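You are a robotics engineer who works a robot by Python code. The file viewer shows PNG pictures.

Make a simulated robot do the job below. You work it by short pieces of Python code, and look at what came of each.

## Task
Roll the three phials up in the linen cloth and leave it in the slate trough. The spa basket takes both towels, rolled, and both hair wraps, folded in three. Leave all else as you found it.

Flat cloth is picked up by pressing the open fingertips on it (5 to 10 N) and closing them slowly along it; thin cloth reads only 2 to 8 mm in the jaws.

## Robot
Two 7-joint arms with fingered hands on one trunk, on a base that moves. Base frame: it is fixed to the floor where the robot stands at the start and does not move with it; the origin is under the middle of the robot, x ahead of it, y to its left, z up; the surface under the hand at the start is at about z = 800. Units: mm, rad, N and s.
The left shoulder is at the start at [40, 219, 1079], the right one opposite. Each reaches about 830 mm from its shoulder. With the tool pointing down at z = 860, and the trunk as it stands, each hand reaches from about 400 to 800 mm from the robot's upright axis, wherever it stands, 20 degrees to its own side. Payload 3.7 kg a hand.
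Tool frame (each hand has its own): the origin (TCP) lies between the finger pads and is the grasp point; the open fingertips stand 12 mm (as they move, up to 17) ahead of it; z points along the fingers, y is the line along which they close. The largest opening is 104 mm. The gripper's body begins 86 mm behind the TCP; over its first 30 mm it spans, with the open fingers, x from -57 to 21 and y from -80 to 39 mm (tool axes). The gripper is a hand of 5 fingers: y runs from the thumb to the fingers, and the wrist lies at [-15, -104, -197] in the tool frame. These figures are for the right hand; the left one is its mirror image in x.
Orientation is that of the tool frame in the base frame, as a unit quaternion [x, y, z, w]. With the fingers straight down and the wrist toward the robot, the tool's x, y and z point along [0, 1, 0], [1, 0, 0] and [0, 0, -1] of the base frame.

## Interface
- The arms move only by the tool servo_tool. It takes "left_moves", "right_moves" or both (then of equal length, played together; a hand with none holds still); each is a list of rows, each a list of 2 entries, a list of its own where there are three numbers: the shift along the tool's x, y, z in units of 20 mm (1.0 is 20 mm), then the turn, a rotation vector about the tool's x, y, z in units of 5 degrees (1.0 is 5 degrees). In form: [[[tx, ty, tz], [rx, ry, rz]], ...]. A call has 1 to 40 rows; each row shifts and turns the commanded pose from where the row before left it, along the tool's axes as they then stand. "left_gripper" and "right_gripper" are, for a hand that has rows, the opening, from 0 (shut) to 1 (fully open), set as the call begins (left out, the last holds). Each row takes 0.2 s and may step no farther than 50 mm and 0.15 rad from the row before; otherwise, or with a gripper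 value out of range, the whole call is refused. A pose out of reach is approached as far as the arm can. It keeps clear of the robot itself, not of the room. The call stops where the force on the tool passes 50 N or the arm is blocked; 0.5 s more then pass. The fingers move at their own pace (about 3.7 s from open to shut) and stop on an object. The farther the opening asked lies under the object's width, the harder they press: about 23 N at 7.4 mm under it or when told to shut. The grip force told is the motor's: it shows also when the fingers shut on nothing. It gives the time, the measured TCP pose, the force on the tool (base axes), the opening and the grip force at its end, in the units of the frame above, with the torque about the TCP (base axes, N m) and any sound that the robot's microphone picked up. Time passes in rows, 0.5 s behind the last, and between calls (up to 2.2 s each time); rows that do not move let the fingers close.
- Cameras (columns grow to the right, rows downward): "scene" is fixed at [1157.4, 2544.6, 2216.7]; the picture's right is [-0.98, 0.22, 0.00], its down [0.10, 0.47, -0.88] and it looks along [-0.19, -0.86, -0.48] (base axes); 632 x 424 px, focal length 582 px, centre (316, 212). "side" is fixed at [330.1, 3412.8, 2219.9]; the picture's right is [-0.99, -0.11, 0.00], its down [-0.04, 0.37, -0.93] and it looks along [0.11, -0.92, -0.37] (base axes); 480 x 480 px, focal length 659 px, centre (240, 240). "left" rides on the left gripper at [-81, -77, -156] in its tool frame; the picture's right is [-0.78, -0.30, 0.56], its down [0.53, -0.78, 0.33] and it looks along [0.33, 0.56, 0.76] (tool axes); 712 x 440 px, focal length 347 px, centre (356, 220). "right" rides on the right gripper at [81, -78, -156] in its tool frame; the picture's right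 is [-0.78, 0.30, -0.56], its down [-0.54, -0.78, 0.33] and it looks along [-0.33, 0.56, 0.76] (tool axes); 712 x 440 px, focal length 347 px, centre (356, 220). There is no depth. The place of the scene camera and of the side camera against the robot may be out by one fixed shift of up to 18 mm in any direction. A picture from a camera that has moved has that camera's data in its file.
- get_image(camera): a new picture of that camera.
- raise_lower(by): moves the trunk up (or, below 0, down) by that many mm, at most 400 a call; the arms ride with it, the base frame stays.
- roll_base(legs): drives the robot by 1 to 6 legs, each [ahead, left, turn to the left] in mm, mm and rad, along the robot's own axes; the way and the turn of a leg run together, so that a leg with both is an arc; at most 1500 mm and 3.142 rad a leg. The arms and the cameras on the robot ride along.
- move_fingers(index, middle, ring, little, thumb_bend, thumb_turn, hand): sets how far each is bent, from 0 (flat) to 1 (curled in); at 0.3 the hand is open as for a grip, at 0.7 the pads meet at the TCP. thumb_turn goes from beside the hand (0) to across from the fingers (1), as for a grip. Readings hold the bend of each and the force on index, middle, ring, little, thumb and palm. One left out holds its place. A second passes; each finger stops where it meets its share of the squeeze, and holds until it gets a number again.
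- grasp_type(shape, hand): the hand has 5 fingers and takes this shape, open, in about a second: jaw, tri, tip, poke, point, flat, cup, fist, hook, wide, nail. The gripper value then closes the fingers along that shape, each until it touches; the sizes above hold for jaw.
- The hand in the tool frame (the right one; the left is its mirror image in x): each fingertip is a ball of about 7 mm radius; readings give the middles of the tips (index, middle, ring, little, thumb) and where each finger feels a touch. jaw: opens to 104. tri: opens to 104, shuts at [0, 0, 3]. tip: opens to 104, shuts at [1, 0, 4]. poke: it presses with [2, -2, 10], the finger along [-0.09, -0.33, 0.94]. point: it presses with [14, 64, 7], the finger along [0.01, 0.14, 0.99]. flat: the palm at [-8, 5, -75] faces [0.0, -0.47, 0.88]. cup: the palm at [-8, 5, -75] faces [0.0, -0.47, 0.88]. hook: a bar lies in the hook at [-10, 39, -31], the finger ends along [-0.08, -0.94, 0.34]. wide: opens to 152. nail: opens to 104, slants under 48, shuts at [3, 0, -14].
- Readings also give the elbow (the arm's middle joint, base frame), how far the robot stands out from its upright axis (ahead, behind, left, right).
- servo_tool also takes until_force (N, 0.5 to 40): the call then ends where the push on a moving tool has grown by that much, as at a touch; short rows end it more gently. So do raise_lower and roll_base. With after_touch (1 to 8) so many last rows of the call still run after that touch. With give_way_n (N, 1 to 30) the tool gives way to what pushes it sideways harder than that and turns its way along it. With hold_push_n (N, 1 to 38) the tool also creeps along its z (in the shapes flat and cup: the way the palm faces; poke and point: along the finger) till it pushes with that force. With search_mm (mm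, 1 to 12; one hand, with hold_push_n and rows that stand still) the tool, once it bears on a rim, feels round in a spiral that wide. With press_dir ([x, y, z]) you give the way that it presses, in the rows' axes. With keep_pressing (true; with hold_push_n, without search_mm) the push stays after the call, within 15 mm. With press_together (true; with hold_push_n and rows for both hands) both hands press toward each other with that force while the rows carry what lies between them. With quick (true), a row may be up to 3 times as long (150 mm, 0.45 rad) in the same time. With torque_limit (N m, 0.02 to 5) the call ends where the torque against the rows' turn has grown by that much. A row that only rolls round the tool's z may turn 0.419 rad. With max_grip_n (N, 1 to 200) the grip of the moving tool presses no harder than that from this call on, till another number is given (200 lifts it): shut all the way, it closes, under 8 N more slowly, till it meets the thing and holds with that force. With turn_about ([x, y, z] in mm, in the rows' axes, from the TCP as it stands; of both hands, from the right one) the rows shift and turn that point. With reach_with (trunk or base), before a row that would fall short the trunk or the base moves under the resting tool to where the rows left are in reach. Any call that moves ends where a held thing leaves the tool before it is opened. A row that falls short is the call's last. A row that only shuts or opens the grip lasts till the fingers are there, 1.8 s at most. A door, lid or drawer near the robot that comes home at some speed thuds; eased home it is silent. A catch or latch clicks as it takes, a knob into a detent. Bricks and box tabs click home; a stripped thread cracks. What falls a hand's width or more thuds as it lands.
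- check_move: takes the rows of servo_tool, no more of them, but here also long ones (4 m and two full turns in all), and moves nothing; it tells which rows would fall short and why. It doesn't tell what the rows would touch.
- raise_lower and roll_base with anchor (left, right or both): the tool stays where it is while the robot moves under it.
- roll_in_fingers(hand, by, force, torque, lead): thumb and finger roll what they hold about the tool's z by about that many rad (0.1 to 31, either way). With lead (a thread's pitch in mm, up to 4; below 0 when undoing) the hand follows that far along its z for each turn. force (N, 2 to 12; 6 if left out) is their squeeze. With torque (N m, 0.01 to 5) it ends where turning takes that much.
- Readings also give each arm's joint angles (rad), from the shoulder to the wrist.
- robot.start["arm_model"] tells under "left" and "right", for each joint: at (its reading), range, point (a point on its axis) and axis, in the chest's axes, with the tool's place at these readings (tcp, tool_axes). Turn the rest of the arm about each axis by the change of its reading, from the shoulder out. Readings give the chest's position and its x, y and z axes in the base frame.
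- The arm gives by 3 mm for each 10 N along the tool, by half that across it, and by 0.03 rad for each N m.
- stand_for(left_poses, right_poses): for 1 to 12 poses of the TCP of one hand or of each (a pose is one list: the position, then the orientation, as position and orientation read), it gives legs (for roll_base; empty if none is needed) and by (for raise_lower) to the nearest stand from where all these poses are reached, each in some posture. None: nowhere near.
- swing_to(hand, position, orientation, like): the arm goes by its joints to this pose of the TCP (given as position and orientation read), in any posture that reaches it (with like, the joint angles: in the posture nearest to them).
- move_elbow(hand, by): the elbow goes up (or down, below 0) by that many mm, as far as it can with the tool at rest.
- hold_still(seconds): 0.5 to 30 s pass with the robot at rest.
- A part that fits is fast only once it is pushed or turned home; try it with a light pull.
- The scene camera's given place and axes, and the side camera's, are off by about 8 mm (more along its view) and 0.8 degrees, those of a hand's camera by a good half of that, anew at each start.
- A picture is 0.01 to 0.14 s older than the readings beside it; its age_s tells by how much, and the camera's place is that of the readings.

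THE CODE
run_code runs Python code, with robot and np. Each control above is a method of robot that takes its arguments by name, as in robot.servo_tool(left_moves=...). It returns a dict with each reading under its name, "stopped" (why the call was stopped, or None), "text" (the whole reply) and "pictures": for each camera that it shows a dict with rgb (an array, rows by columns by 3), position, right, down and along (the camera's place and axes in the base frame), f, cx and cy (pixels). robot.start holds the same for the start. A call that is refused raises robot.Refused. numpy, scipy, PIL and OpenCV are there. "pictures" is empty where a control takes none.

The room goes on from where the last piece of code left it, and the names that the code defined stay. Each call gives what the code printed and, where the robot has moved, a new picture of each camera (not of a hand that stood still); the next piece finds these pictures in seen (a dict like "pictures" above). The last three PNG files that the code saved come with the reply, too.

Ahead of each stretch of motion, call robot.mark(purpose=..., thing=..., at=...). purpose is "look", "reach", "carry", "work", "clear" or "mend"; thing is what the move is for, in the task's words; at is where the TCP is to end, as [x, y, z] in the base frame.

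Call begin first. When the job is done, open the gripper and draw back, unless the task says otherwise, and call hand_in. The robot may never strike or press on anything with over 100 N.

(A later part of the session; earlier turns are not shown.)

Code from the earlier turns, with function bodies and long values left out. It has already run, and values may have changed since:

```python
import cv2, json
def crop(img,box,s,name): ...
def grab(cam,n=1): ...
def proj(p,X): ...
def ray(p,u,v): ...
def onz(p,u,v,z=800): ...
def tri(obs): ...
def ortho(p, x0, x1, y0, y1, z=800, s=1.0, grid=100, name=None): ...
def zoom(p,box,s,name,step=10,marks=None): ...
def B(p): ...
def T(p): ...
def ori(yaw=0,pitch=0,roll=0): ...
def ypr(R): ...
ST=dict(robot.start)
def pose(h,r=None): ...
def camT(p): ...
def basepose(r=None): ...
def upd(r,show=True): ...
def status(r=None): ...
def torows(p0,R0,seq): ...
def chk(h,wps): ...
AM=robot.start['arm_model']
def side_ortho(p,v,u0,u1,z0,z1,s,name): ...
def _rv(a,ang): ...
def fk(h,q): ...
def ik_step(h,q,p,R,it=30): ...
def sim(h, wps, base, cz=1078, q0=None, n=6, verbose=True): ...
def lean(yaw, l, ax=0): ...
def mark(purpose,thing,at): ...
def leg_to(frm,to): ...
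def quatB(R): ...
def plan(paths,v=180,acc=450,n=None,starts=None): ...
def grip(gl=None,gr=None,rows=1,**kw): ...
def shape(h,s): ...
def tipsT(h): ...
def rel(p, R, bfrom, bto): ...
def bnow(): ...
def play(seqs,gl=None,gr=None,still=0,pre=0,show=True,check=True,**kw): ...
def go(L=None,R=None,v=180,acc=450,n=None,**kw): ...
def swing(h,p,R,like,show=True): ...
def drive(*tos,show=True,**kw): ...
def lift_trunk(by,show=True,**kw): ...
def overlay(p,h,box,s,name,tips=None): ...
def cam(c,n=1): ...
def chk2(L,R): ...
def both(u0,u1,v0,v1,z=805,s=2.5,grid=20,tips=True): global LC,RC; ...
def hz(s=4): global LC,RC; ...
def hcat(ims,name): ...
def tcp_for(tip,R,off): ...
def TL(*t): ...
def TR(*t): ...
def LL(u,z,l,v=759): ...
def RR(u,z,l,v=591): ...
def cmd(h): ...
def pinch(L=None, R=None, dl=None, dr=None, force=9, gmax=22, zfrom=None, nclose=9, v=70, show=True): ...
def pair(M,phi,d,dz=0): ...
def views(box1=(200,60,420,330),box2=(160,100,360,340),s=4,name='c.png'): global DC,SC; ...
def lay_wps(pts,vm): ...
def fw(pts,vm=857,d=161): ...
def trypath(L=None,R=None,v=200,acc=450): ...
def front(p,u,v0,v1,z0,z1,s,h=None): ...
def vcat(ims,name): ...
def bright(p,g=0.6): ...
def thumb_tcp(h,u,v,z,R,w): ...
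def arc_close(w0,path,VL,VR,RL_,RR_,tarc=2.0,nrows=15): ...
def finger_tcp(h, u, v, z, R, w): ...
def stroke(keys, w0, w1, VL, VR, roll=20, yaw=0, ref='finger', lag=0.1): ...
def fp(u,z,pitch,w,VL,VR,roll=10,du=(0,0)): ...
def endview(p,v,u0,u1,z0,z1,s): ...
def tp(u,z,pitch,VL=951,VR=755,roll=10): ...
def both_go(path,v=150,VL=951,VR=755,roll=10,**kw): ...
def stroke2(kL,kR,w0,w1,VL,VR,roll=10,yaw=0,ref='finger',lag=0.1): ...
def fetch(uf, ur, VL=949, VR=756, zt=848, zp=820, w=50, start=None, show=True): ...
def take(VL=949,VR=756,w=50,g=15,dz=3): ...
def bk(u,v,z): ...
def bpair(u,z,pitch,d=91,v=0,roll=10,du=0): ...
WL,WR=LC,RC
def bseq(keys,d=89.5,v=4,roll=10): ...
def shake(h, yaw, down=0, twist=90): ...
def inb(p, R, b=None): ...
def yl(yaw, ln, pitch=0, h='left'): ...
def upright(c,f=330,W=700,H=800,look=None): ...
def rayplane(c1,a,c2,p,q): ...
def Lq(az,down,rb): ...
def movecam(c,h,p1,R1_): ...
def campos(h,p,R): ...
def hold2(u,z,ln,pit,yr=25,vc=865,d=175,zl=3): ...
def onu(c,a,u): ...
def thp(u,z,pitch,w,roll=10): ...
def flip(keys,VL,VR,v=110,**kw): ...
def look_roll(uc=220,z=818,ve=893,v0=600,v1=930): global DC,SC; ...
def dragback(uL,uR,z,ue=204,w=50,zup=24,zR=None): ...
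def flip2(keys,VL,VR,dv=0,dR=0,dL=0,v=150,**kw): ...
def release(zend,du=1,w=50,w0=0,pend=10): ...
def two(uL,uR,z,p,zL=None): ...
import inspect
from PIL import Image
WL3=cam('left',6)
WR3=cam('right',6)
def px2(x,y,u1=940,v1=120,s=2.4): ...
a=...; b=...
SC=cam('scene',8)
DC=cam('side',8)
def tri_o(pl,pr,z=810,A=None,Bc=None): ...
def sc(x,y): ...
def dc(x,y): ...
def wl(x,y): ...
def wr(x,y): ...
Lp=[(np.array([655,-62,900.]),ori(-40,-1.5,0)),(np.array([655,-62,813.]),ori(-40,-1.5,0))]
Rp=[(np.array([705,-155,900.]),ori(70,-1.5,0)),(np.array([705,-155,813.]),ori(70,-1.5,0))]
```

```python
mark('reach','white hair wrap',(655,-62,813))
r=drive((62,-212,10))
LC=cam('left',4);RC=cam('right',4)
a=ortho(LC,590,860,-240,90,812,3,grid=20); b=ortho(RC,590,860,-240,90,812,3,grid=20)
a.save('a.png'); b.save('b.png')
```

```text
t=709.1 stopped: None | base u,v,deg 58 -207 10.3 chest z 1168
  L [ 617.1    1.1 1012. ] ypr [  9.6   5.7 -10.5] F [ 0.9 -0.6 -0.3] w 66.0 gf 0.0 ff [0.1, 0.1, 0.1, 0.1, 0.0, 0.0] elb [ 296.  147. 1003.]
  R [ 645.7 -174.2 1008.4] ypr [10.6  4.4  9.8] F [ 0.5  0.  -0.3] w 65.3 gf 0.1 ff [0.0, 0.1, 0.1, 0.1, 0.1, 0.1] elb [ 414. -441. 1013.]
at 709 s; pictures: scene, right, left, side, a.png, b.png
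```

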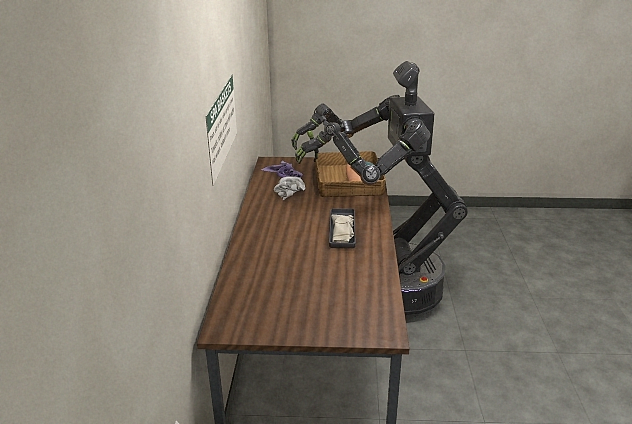

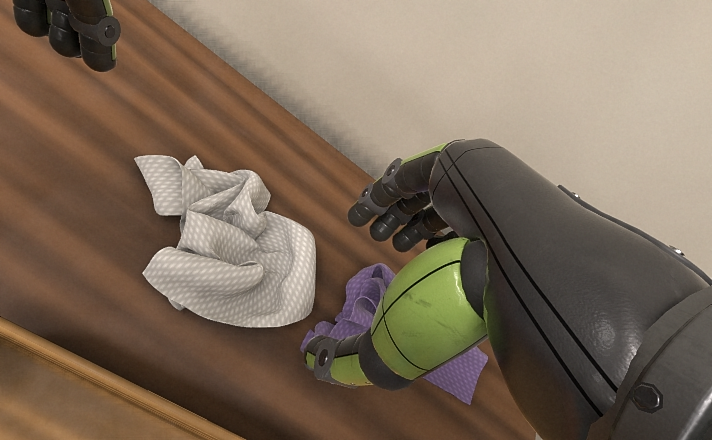

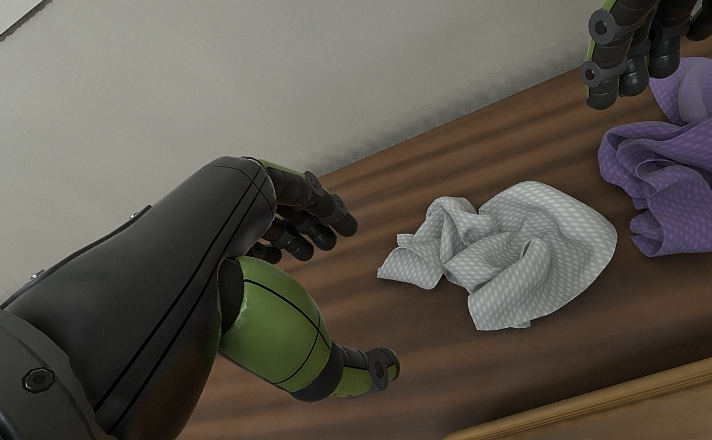

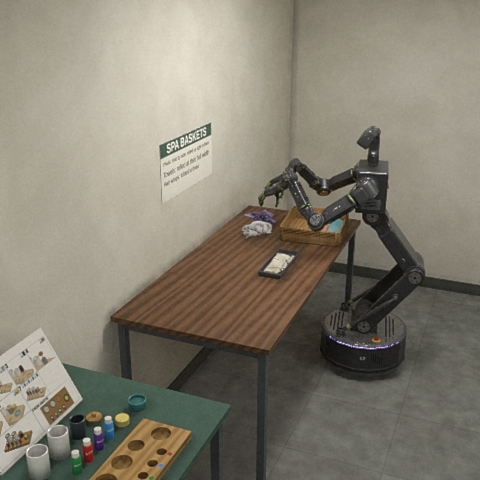

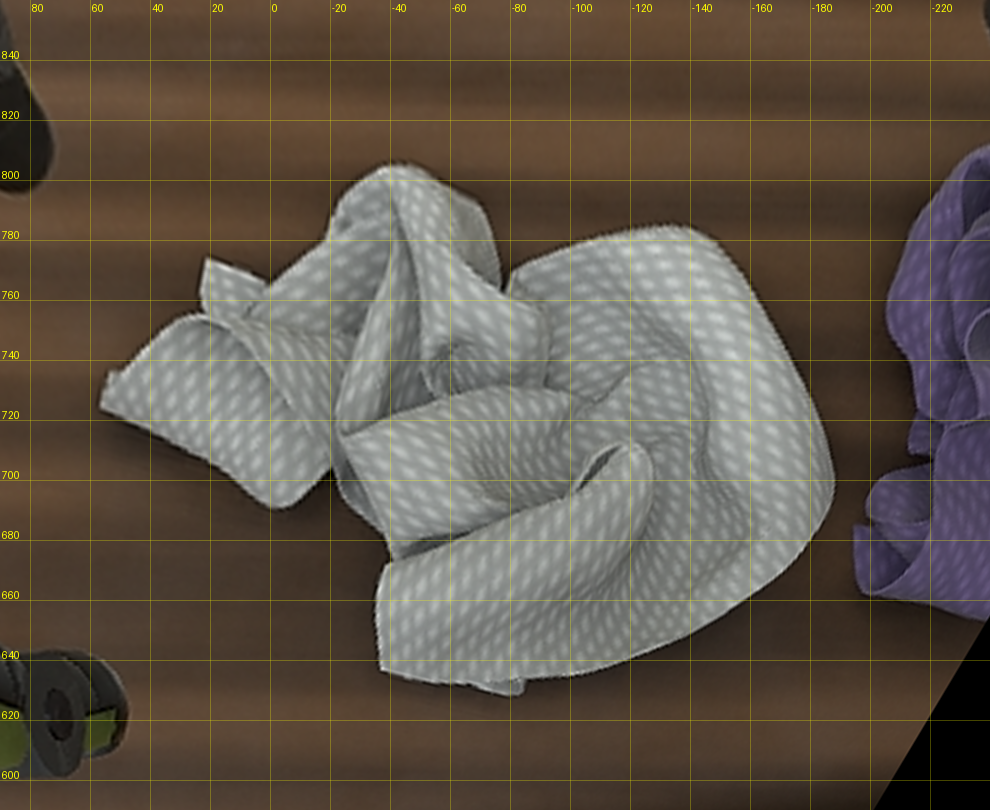

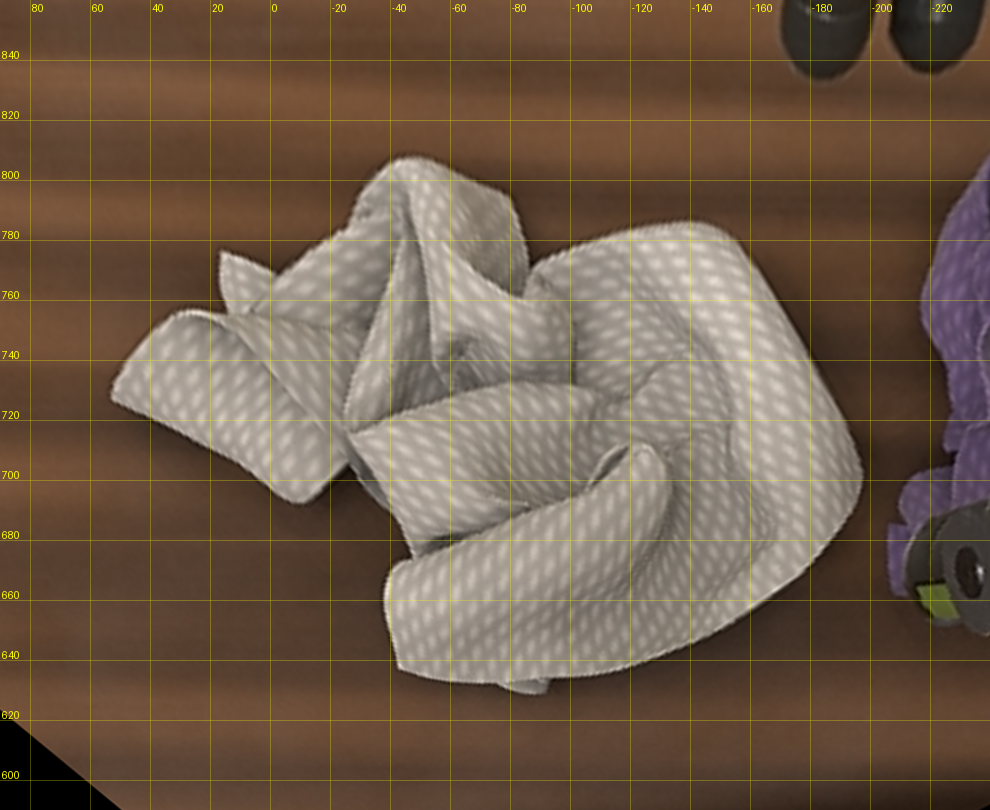

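```python
LC=cam('left',12);RC=cam('right',12)
def sharp(im,a=1.2,s=2.0):
    x=np.asarray(im).astype(np.float32); g=cv2.GaussianBlur(x,(0,0),s*3); y=x+a*(x-g)
    return Image.fromarray(np.clip(y,0,255).astype(np.uint8))
def enh(im,lo=40,hi=200):
    x=np.asarray(im).astype(np.float32); return Image.fromarray(np.clip((x-lo)/(hi-lo)*255,0,255).astype(np.uint8))
enh(sharp(zoom(LC,(370,170,630,340),7,None,step=0),0.8),20,190).save('a.png')
enh(sharp(zoom(RC,(125,145,325,335),7,None,step=0),0.8),30,220).save('b.png')
```

```text
at 709 s; pictures: a.png, b.png
```

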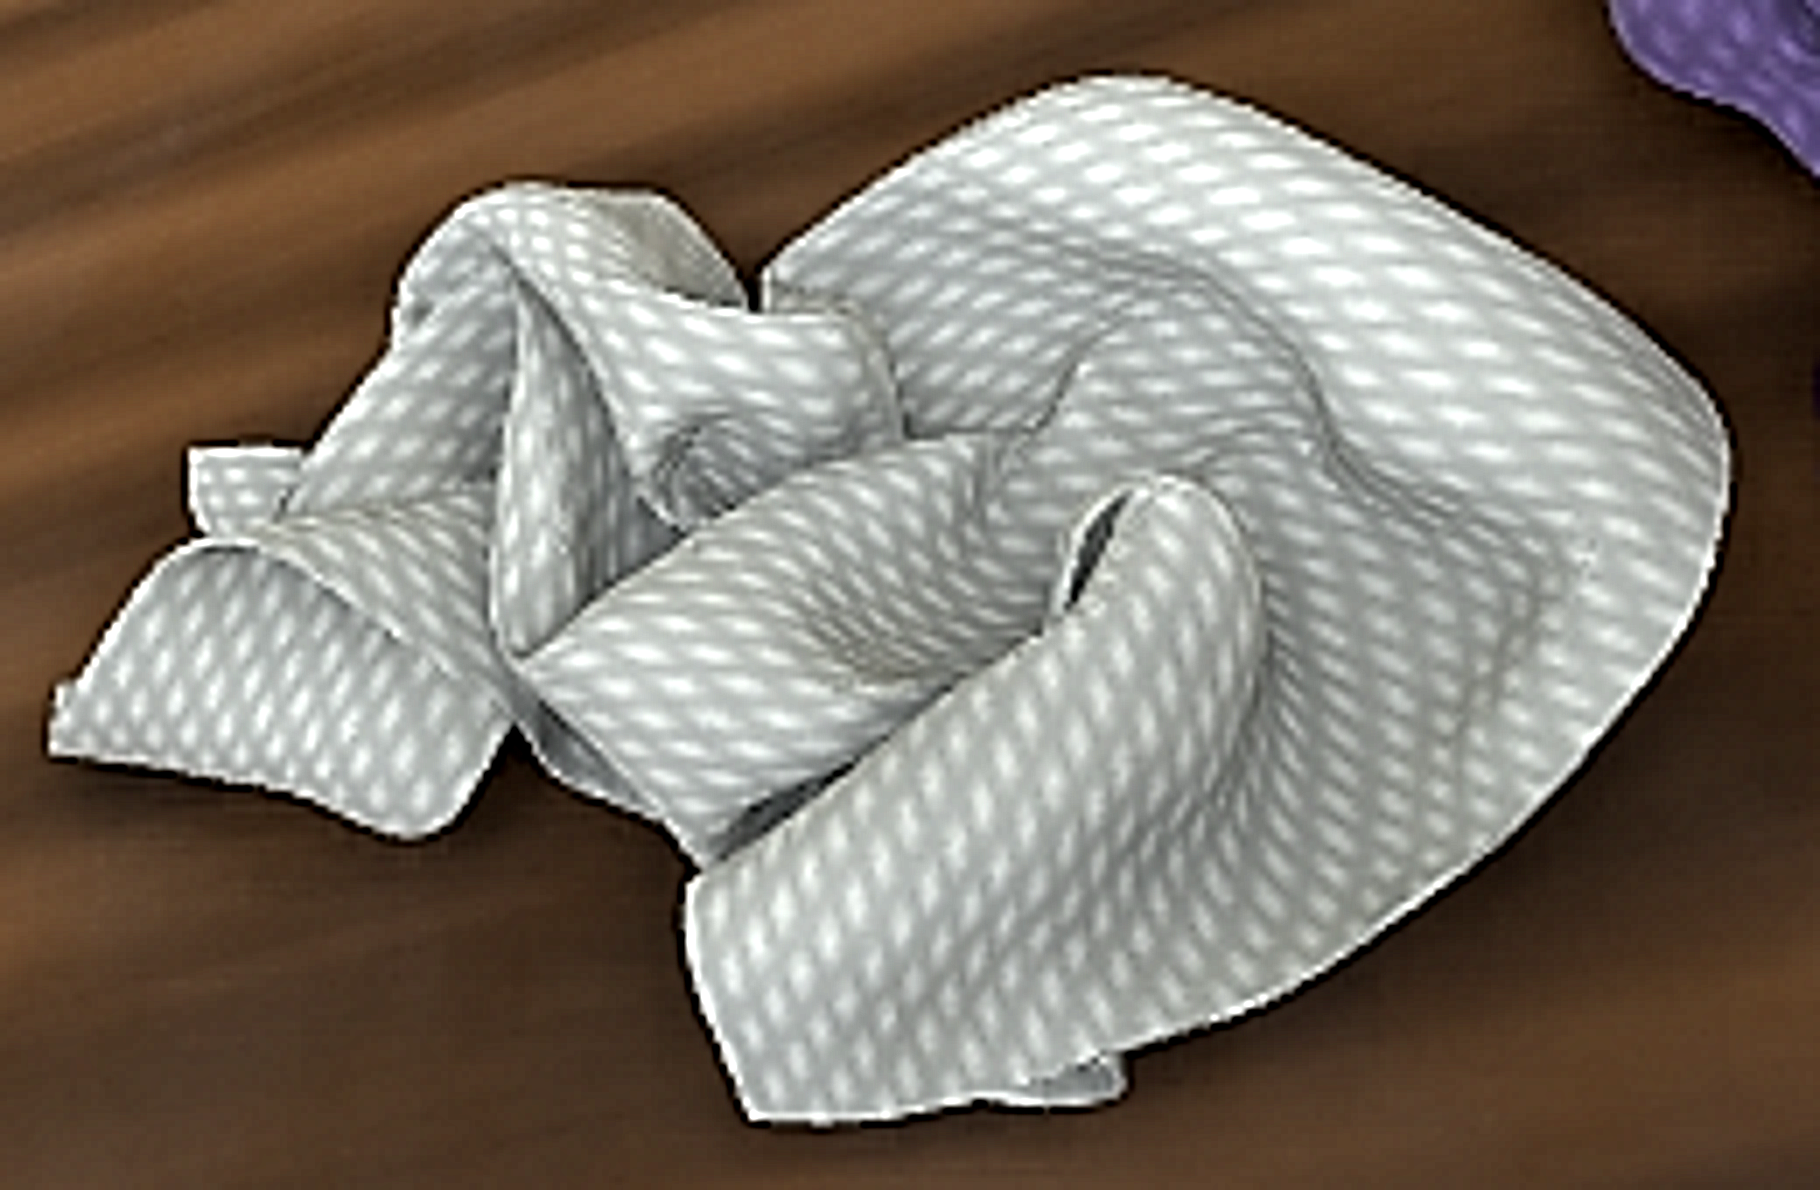

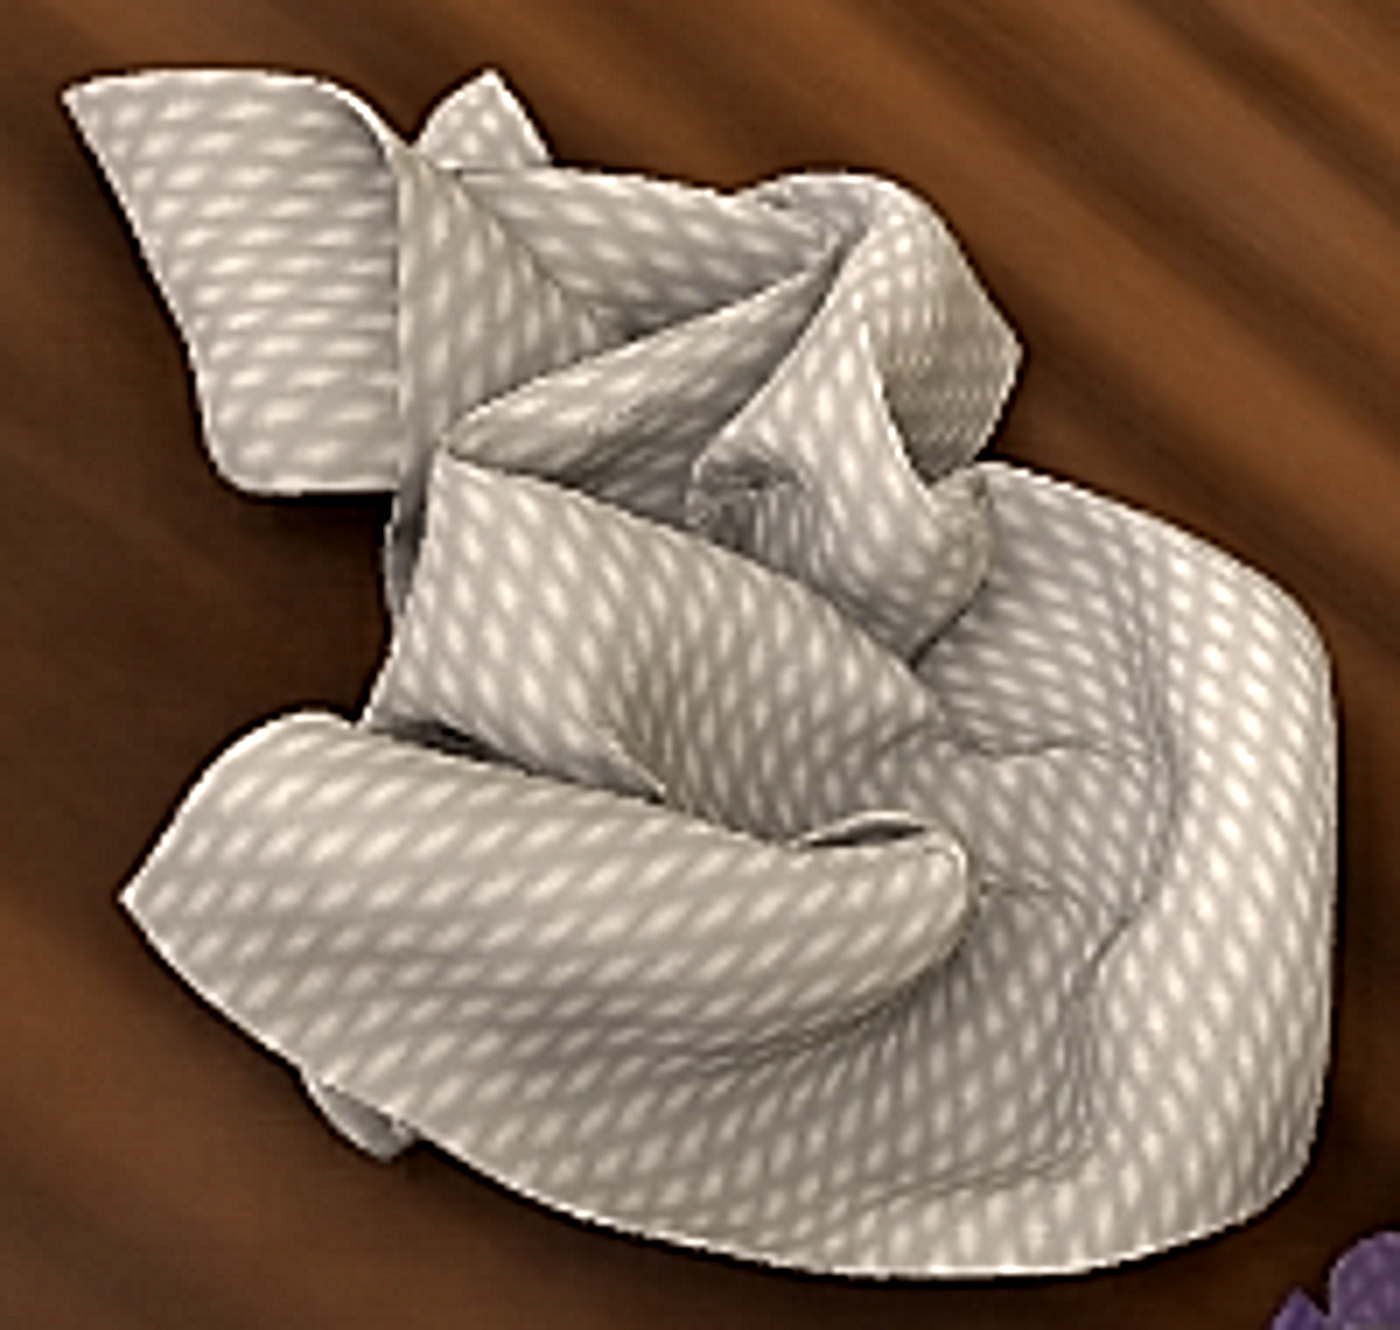

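```python
RL=ori(12,-1.5,0); RR=lean(100,20,0)
pL=np.array([663,-53,823.]); pR=np.array([714,-177,818.])
Lw=[(np.array([645,-20,950.]),ori(11,1,-4)),(pL+[0,0,55],RL)]
Rw=[(np.array([690,-190,960.]),lean(65,14,0)),(pR+[-8,0,55],RR)]
print(trypath(Lw+[(pL,RL)],Rw+[(pR,RR)]))
sq=plan({'left':Lw,'right':Rw},200,450,None,starts={h:cmd(h) for h in('left','right')})
for a,b in zip(sq['left'],sq['right']): print(np.linalg.norm(campos('left',*a)-campos('right',*b)).round(),end=' ')
print()
sim('right',Rw+[(pR,RR)],(58,-207,10.3),1168); sim('left',Lw+[(pL,RL)],(58,-207,10.3),1168)
```

```text
N=17 every row is in reach
74.0 78.0 85.0 92.0 100.0 108.0 115.0 122.0 128.0 133.0 135.0 134.0 131.0 129.0 128.0 
  err 0 0.00 q [ 1.08  0.42 -0.8   1.39  1.02 -1.2  -0.36] margin 0.81 j6 elbow [ 419. -485. 1040.] wrist [ 613. -291. 1144.]
  err 0 0.00 q [ 1.12  0.29 -0.91  0.95  1.32 -1.17 -1.27] margin 0.69 j2 elbow [ 428. -441. 1044.] wrist [ 669. -277. 1070.]
  err 0 0.00 q [ 1.08  0.23 -0.92  0.77  1.35 -1.07 -1.42] margin 0.63 j2 elbow [ 423. -422. 1032.] wrist [ 677. -277. 1015.]
  err 0 0.00 q [ 1.02  0.28 -0.78  1.48  0.48 -1.53  0.76] margin 0.48 j6 elbow [ 311.  135. 1021.] wrist [ 534.  -12. 1144.]
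  err 0 0.00 q [ 1.04  0.17 -0.96  1.25  0.44 -1.4   0.84] margin 0.58 j2 elbow [ 324.  102. 1020.] wrist [ 563.  -59. 1078.]
  err 0 0.00 q [ 0.99  0.18 -1.05  1.17  0.42 -1.26  0.89] margin 0.58 j2 elbow [ 316.  100. 1006.] wrist [ 563.  -59. 1023.]
at 709 s; pictures: scene, side
```

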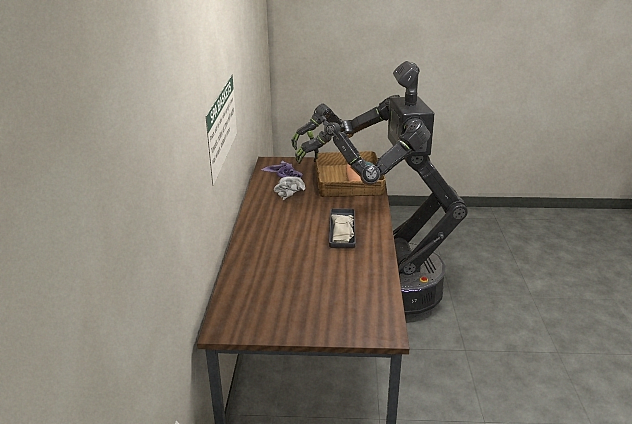

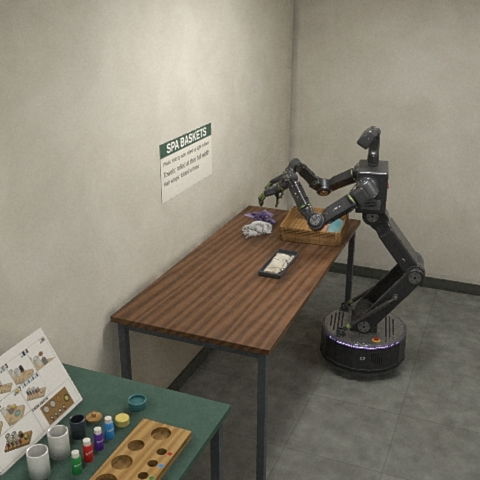

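```python
r=go(L=Lw,R=Rw,v=200,gl=44/104,gr=40/104)
both(600,800,-240,10,z=820,s=4,grid=20)
```

```text
t=712.8 stopped: None | base u,v,deg 58 -207 10.3 chest z 1168
  L [666.9 -54.4 877.3] ypr [11.4 -1.  -0.6] F [ 0.9 -0.6 -0.4] w 44.2 gf 0.1 ff [0.1, 0.1, 0.0, 0.0, 0.0, 0.0] elb [316.  77. 991.]
  R [ 707.3 -177.   870.9] ypr [ 99.6  -3.5 -18.8] F [0.2 0.1 0.2] w 39.3 gf 0.1 ff [0.0, 0.0, 0.1, 0.1, 0.0, 0.1] elb [ 426. -434. 1034.]
   > left joints allow a turn about the tool's z of: [1.396, -1.222]
   > right joints allow a turn about the tool's z of: [2.269, -0.524]
at 713 s; pictures: scene, right, left, side, a.png, b.png
```

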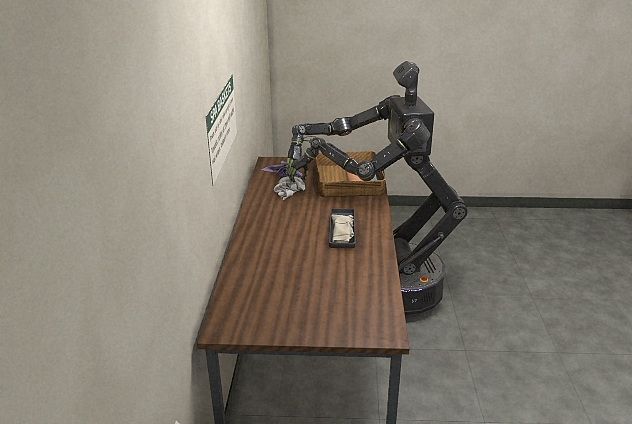

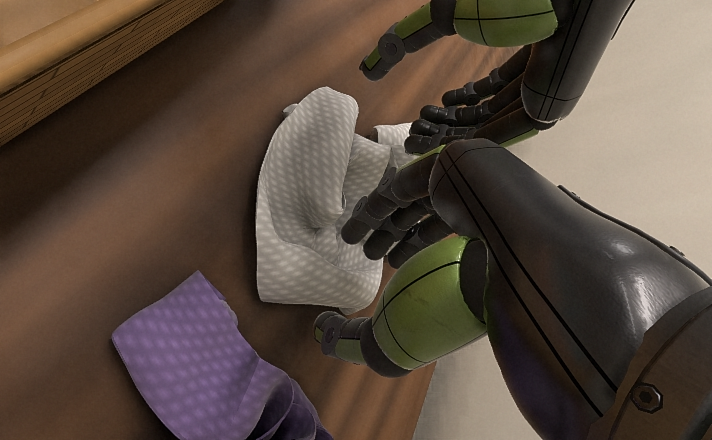

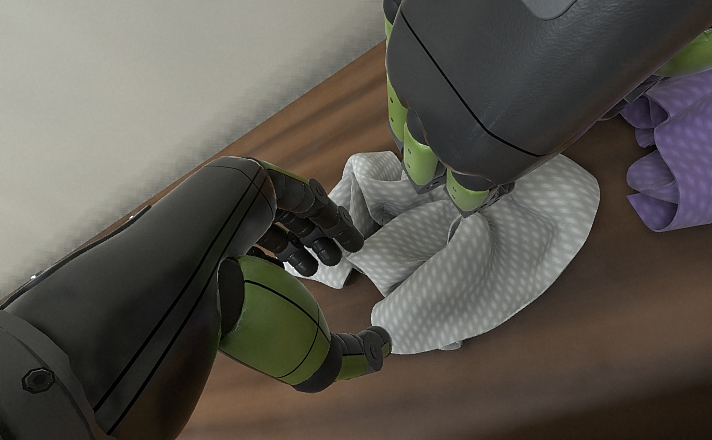

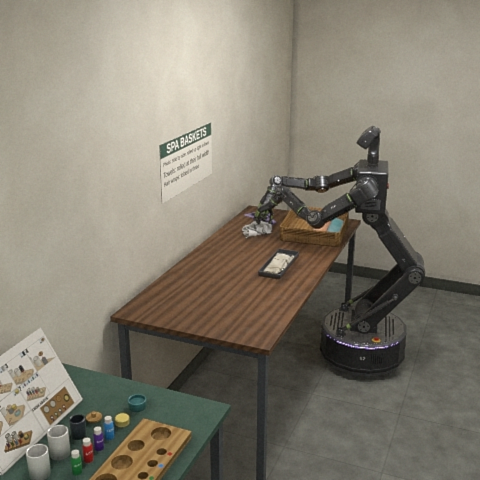

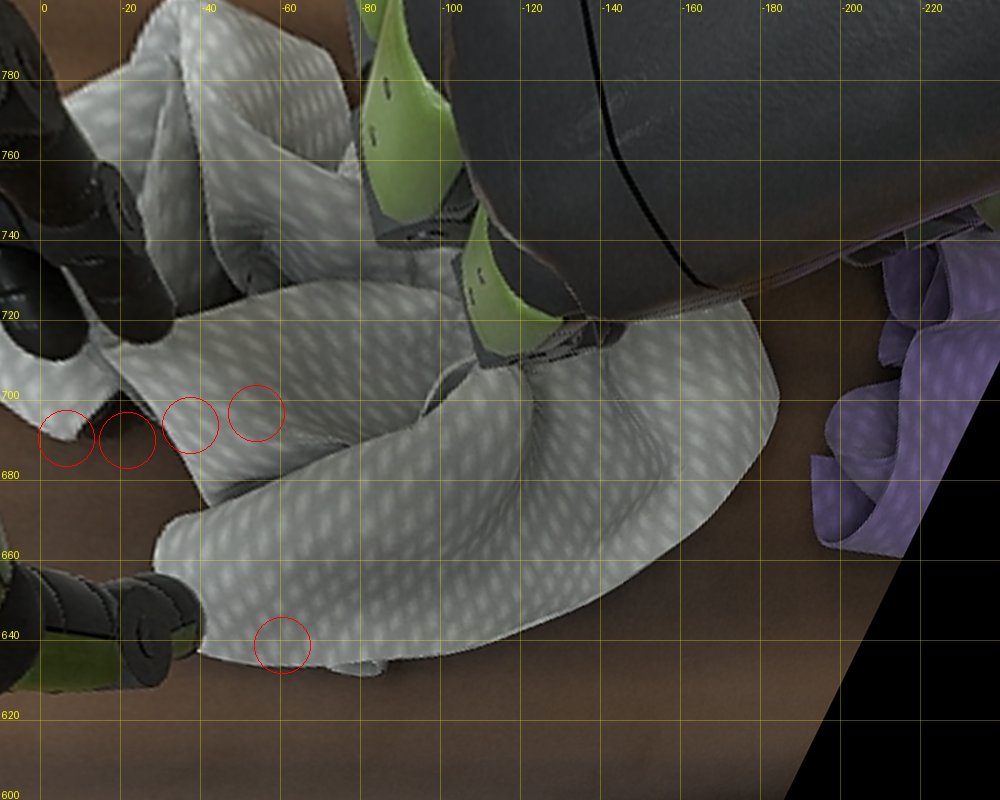

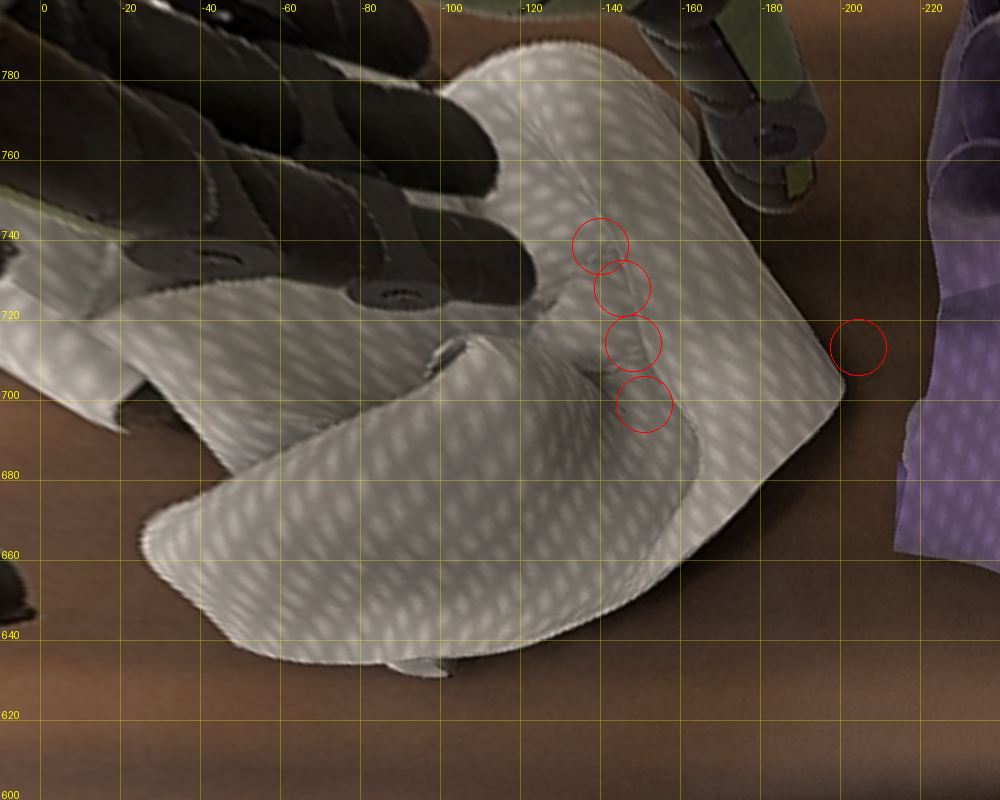

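```python
RC=cam('right',10);LC2=cam('left',10)
enh(sharp(zoom(RC,(235,190,410,335),8,None,step=0),0.8),15,170).save('a.png')
enh(sharp(zoom(LC2,(440,140,640,360),6,None,step=0),0.8),20,190).save('b.png')
print(RC['position'],LC2['position'])
print(tri([(RC,261.5,301),(WR3,*proj(WR3,np.array([*px2(764,565),810.])))]))
print(tri([(RC,261.5,301),(WL3,*proj(WL3,np.array([*px2(740,577),810.])))]))
```

```text
[ 598.5 -268.2  998.6] [ 610.  -148.3 1034.8]
(array([ 712.5, -196.5,  803.5]), [np.float64(1.267548240631456), np.float64(1.2675482406314718)])
(array([ 722.7, -189.4,  787.5]), [np.float64(0.10452253106441708), np.float64(0.10452253106425836)])
at 713 s; pictures: a.png, b.png
```

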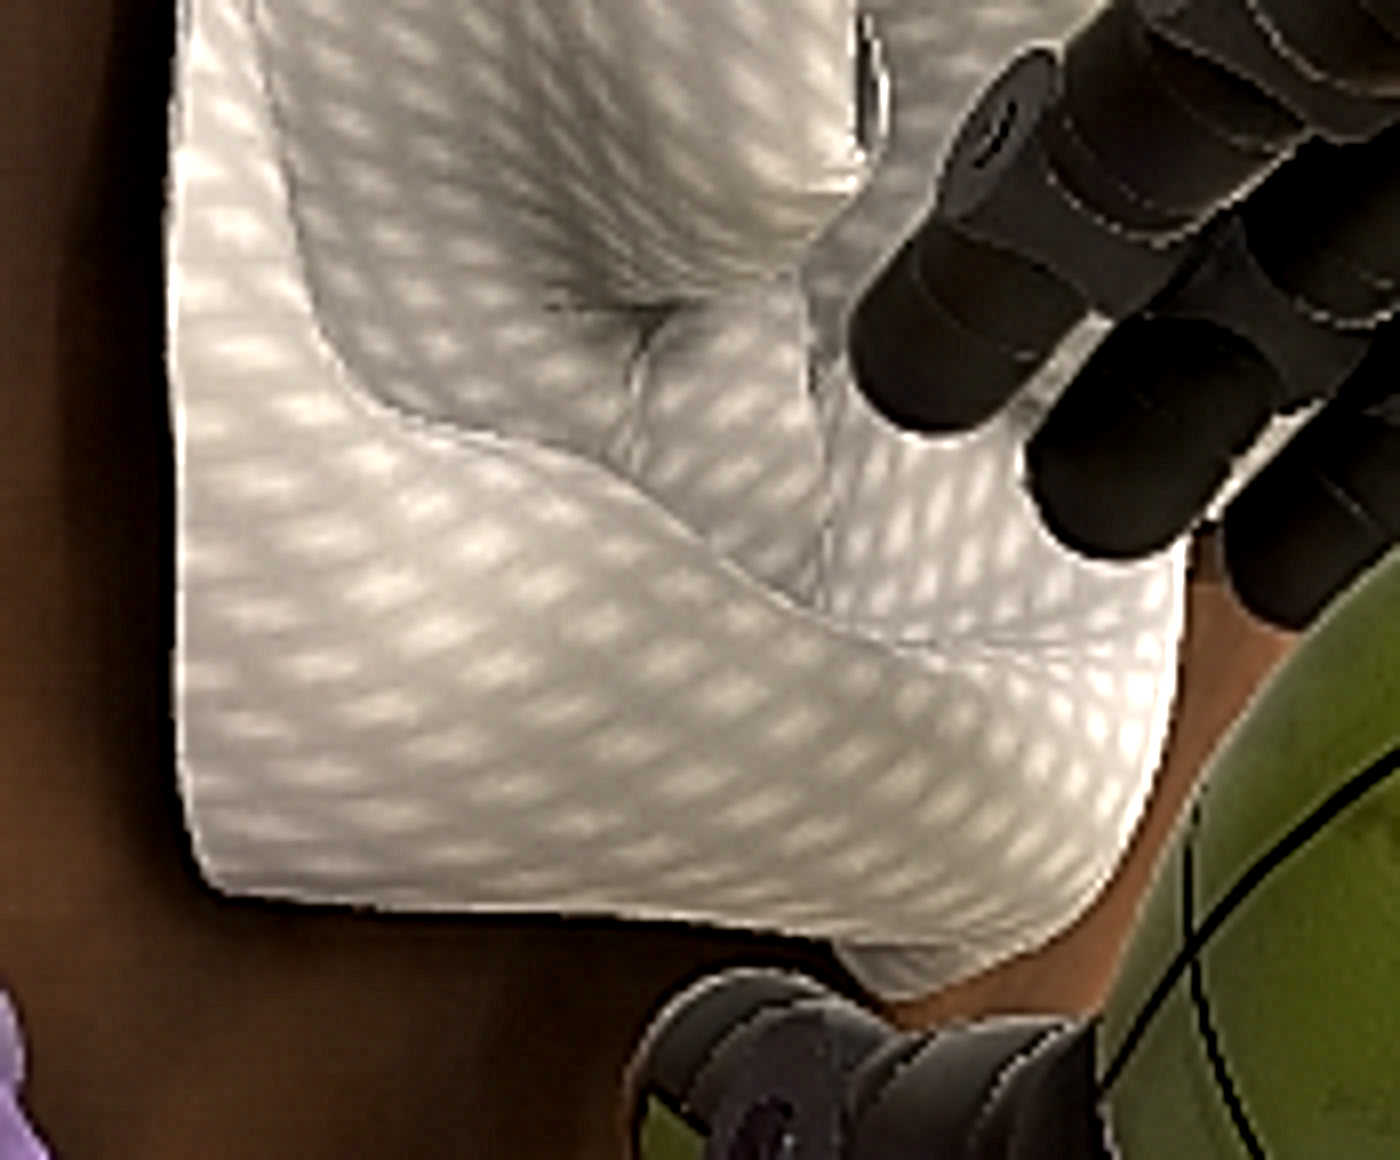

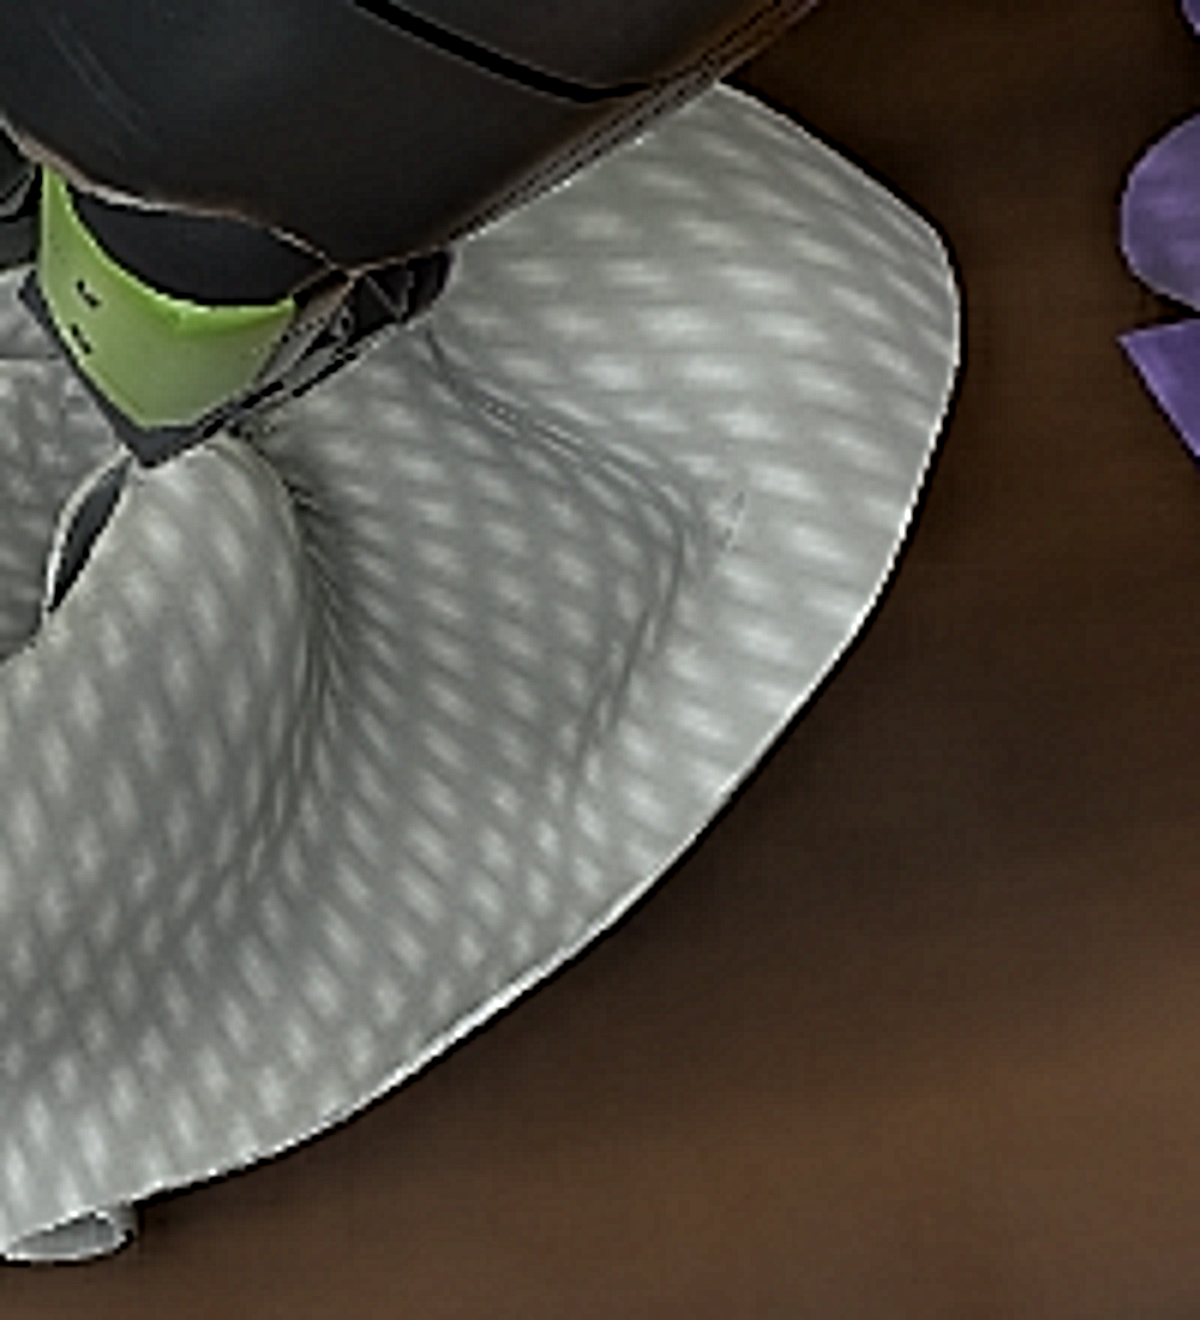

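```python
c0=cmd('left')[0]; print(c0,cmd('right')[0])
pL=np.array([661,-55,822.]); pR=np.array([709,-175,817.])
r=go(L=[(pL+[1,0,25],RL),(pL,RL)],R=[(pR+[0,0,25],RR),(pR,RR)],v=80)
r=grip(gl=0,gr=0,rows=8,max_grip_n=22)
for h in('left','right'): print(ST[h+'_fingertips'])
```

```text
[666.9 -54.4 877.3] [ 707.3 -177.   870.9]
t=714.2 stopped: None | base u,v,deg 58 -207 10.3 chest z 1168
  L [661.3 -55.4 821.6] ypr [11.6 -1.  -0.6] F [ 0.8 -0.7 -0.1] w 44.2 gf 0.0 ff [0.0, 0.0, 0.0, 0.0, 0.0, 0.0] elb [299.  73. 969.]
  R [ 708.2 -175.4  816.9] ypr [ 99.6  -3.6 -18.7] F [0.3 0.2 0.3] w 39.3 gf 0.1 ff [0.0, 0.0, 0.1, 0.0, 0.0, 0.0] elb [ 417. -421. 1018.]
   > left joints allow a turn about the tool's z of: [1.396, -1.047]
   > right joints allow a turn about the tool's z of: [2.269, -0.349]
t=718.0 stopped: None | base u,v,deg 58 -207 10.3 chest z 1168
  L [661.3 -55.4 822. ] ypr [11.6 -1.  -0.6] F [ 0.9 -0.9 -0.2] w 0.0 gf 21.8 ff [0.0, 0.1, 0.0, 0.0, 0.1, 0.1] elb [299.  73. 969.]
  R [ 708.2 -175.3  817.4] ypr [ 99.6  -3.6 -18.9] F [0.2 0.3 0.8] w 0.0 gf 21.6 ff [0.0, 0.1, 0.0, 0.0, 0.1, 0.0] elb [ 417. -421. 1018.]
   > left joints allow a turn about the tool's z of: [1.396, -1.047]
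   > right joints allow a turn about the tool's z of: [2.269, -0.349]
[[-7.0, 2.0, 3.9], [11.4, 0.4, 3.5], [26.4, 1.0, -0.1], [41.5, 0.9, -13.2], [2.1, -6.1, 3.3]]
[[7.0, 2.5, 4.6], [-9.4, 3.6, 4.3], [-26.6, 0.4, 0.2], [-42.9, 1.4, -11.9], [-0.6, -8.7, 3.7]]
at 718 s; pictures: scene, right, left, side
```

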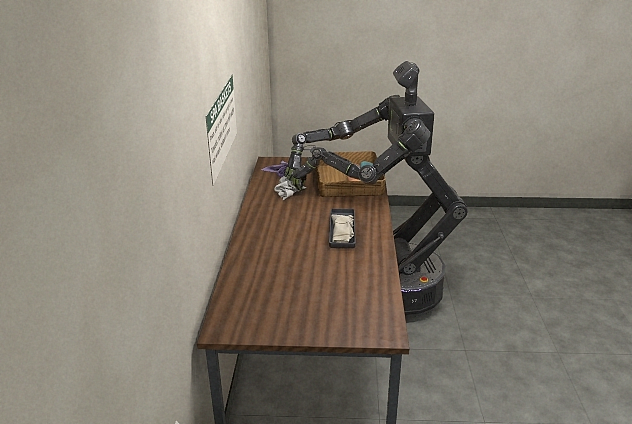

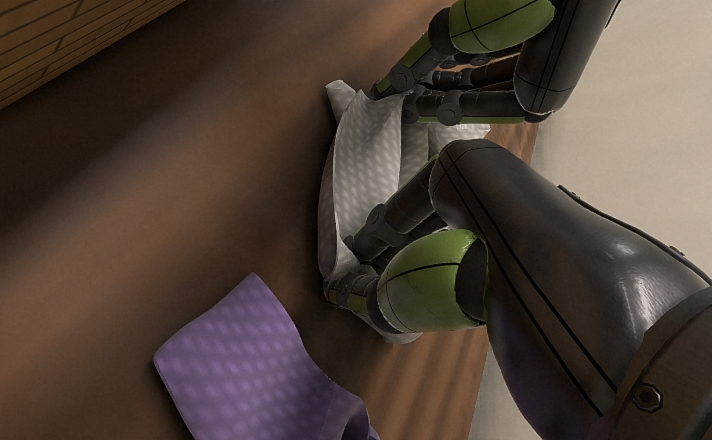

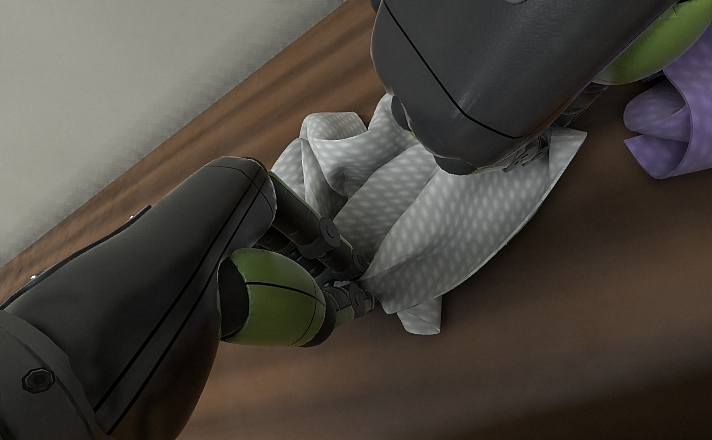

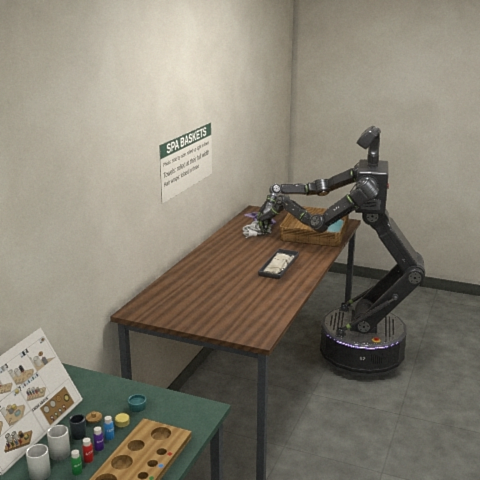

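```python
def hold(u,vc,z,d,ln,yl=-15,yr=65,hd=0,dz=0):
    a=np.radians(hd); n=np.array([-np.sin(a),np.cos(a),0]); c=np.array([u,vc,z],float)
    return (c+n*d/2+[0,0,dz],lean(hd+yl,ln,hd)),(c-n*d/2,lean(hd+yr,ln,hd))
W=[hold(686,-113,900,135,8,-10,76,19),hold(690,-105,1050,146,15,-14,70,13),hold(690,-95,1290,150,30,-20,62,10.3)]
print(trypath([w[0] for w in W],[w[1] for w in W]))
sim('left',[w[0] for w in W],(58,-207,10.3),1168); sim('right',[w[1] for w in W],(58,-207,10.3),1168)
sq=plan({'left':[w[0] for w in W],'right':[w[1] for w in W]},180,300,None,starts={h:cmd(h) for h in('left','right')})
print([int(np.linalg.norm(campos('left',*a)-campos('right',*b))) for a,b in zip(sq['left'],sq['right'])])
```

```text
N=15 every row is in reach
  err 0 0.00 q [ 0.93  0.18 -0.84  1.42  0.23 -1.38  0.76] margin 0.58 j2 elbow [305. 102. 991.] wrist [ 533.  -59. 1081.]
  err 0 0.00 q [ 1.18  0.28 -0.82  1.52  0.48 -1.45  0.59] margin 0.55 j6 elbow [ 332.  137. 1065.] wrist [ 523.  -28. 1215.]
  err 0 0.00 q [ 1.65  0.29 -0.79  1.37  0.71 -1.44  0.36] margin 0.57 j6 elbow [ 345.  143. 1207.] wrist [ 491.   -4. 1414.]
  err 0 0.00 q [ 1.22  0.19 -0.78  0.67  1.38 -1.33 -1.27] margin 0.59 j2 elbow [ 439. -408. 1073.] wrist [ 706. -288. 1094.]
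  err 0 0.00 q [ 1.34  0.34 -0.82  1.09  1.34 -1.33 -0.78] margin 0.67 j6 elbow [ 447. -454. 1113.] wrist [ 660. -293. 1235.]
  err 0 0.00 q [ 1.77  0.3  -0.84  1.04  1.29 -1.36 -0.54] margin 0.65 j6 elbow [ 444. -443. 1242.] wrist [ 594. -290. 1443.]
[121, 119, 119, 124, 127, 129, 130, 131, 132, 133, 133, 133, 133, 133, 132, 131, 131]
at 718 s; pictures: scene, side
```

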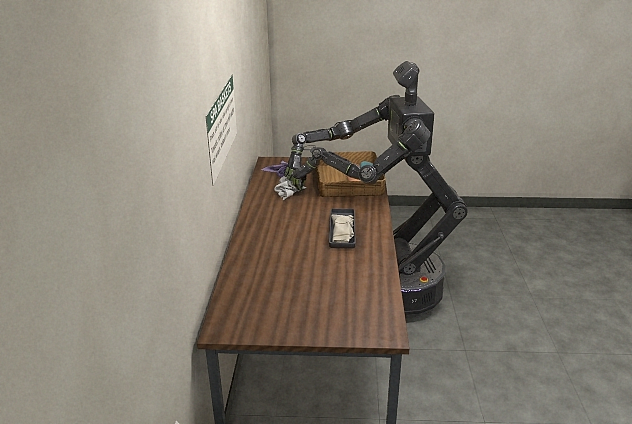

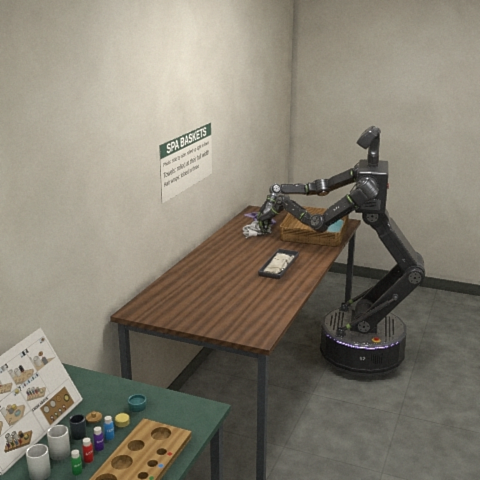

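```python
mark('carry','white hair wrap',(690,-95,1290))
r=play(sq)
for h in('left','right'): print(ST[h+'_fingertips'])
views((240,50,400,220),(215,110,355,260),5.5)
```

```text
t=721.9 stopped: None | base u,v,deg 58 -207 10.3 chest z 1168
  L [ 671.7  -19.8 1290.4] ypr [-12.8  28.5  10.8] F [ 2.9 -6.9 -0.8] w 0.0 gf 22.0 ff [0.0, 0.0, 0.1, 0.0, 0.0, 0.0] elb [ 354.  130. 1185.]
  R [ 707.1 -163.  1292.3] ypr [ 76.2  13.3 -26.2] F [-1.4  6.7  0.3] w 0.0 gf 22.3 ff [0.0, 0.1, 0.1, 0.0, 0.0, 0.1] elb [ 448. -421. 1235.]
   > left joints allow a turn about the tool's z of: [1.396, -1.745]
   > right joints allow a turn about the tool's z of: [2.443, -0.524]
[[-7.0, 2.0, 3.9], [11.4, 0.4, 3.5], [26.4, 1.0, -0.1], [41.5, 0.9, -13.2], [1.7, -4.9, 3.5]]
[[6.5, 4.7, 5.3], [-9.4, 3.6, 4.3], [-26.6, 0.4, 0.2], [-42.9, 1.4, -11.9], [-0.6, -6.6, 3.3]]
at 726 s; pictures: scene, right, left, side, c.png
```

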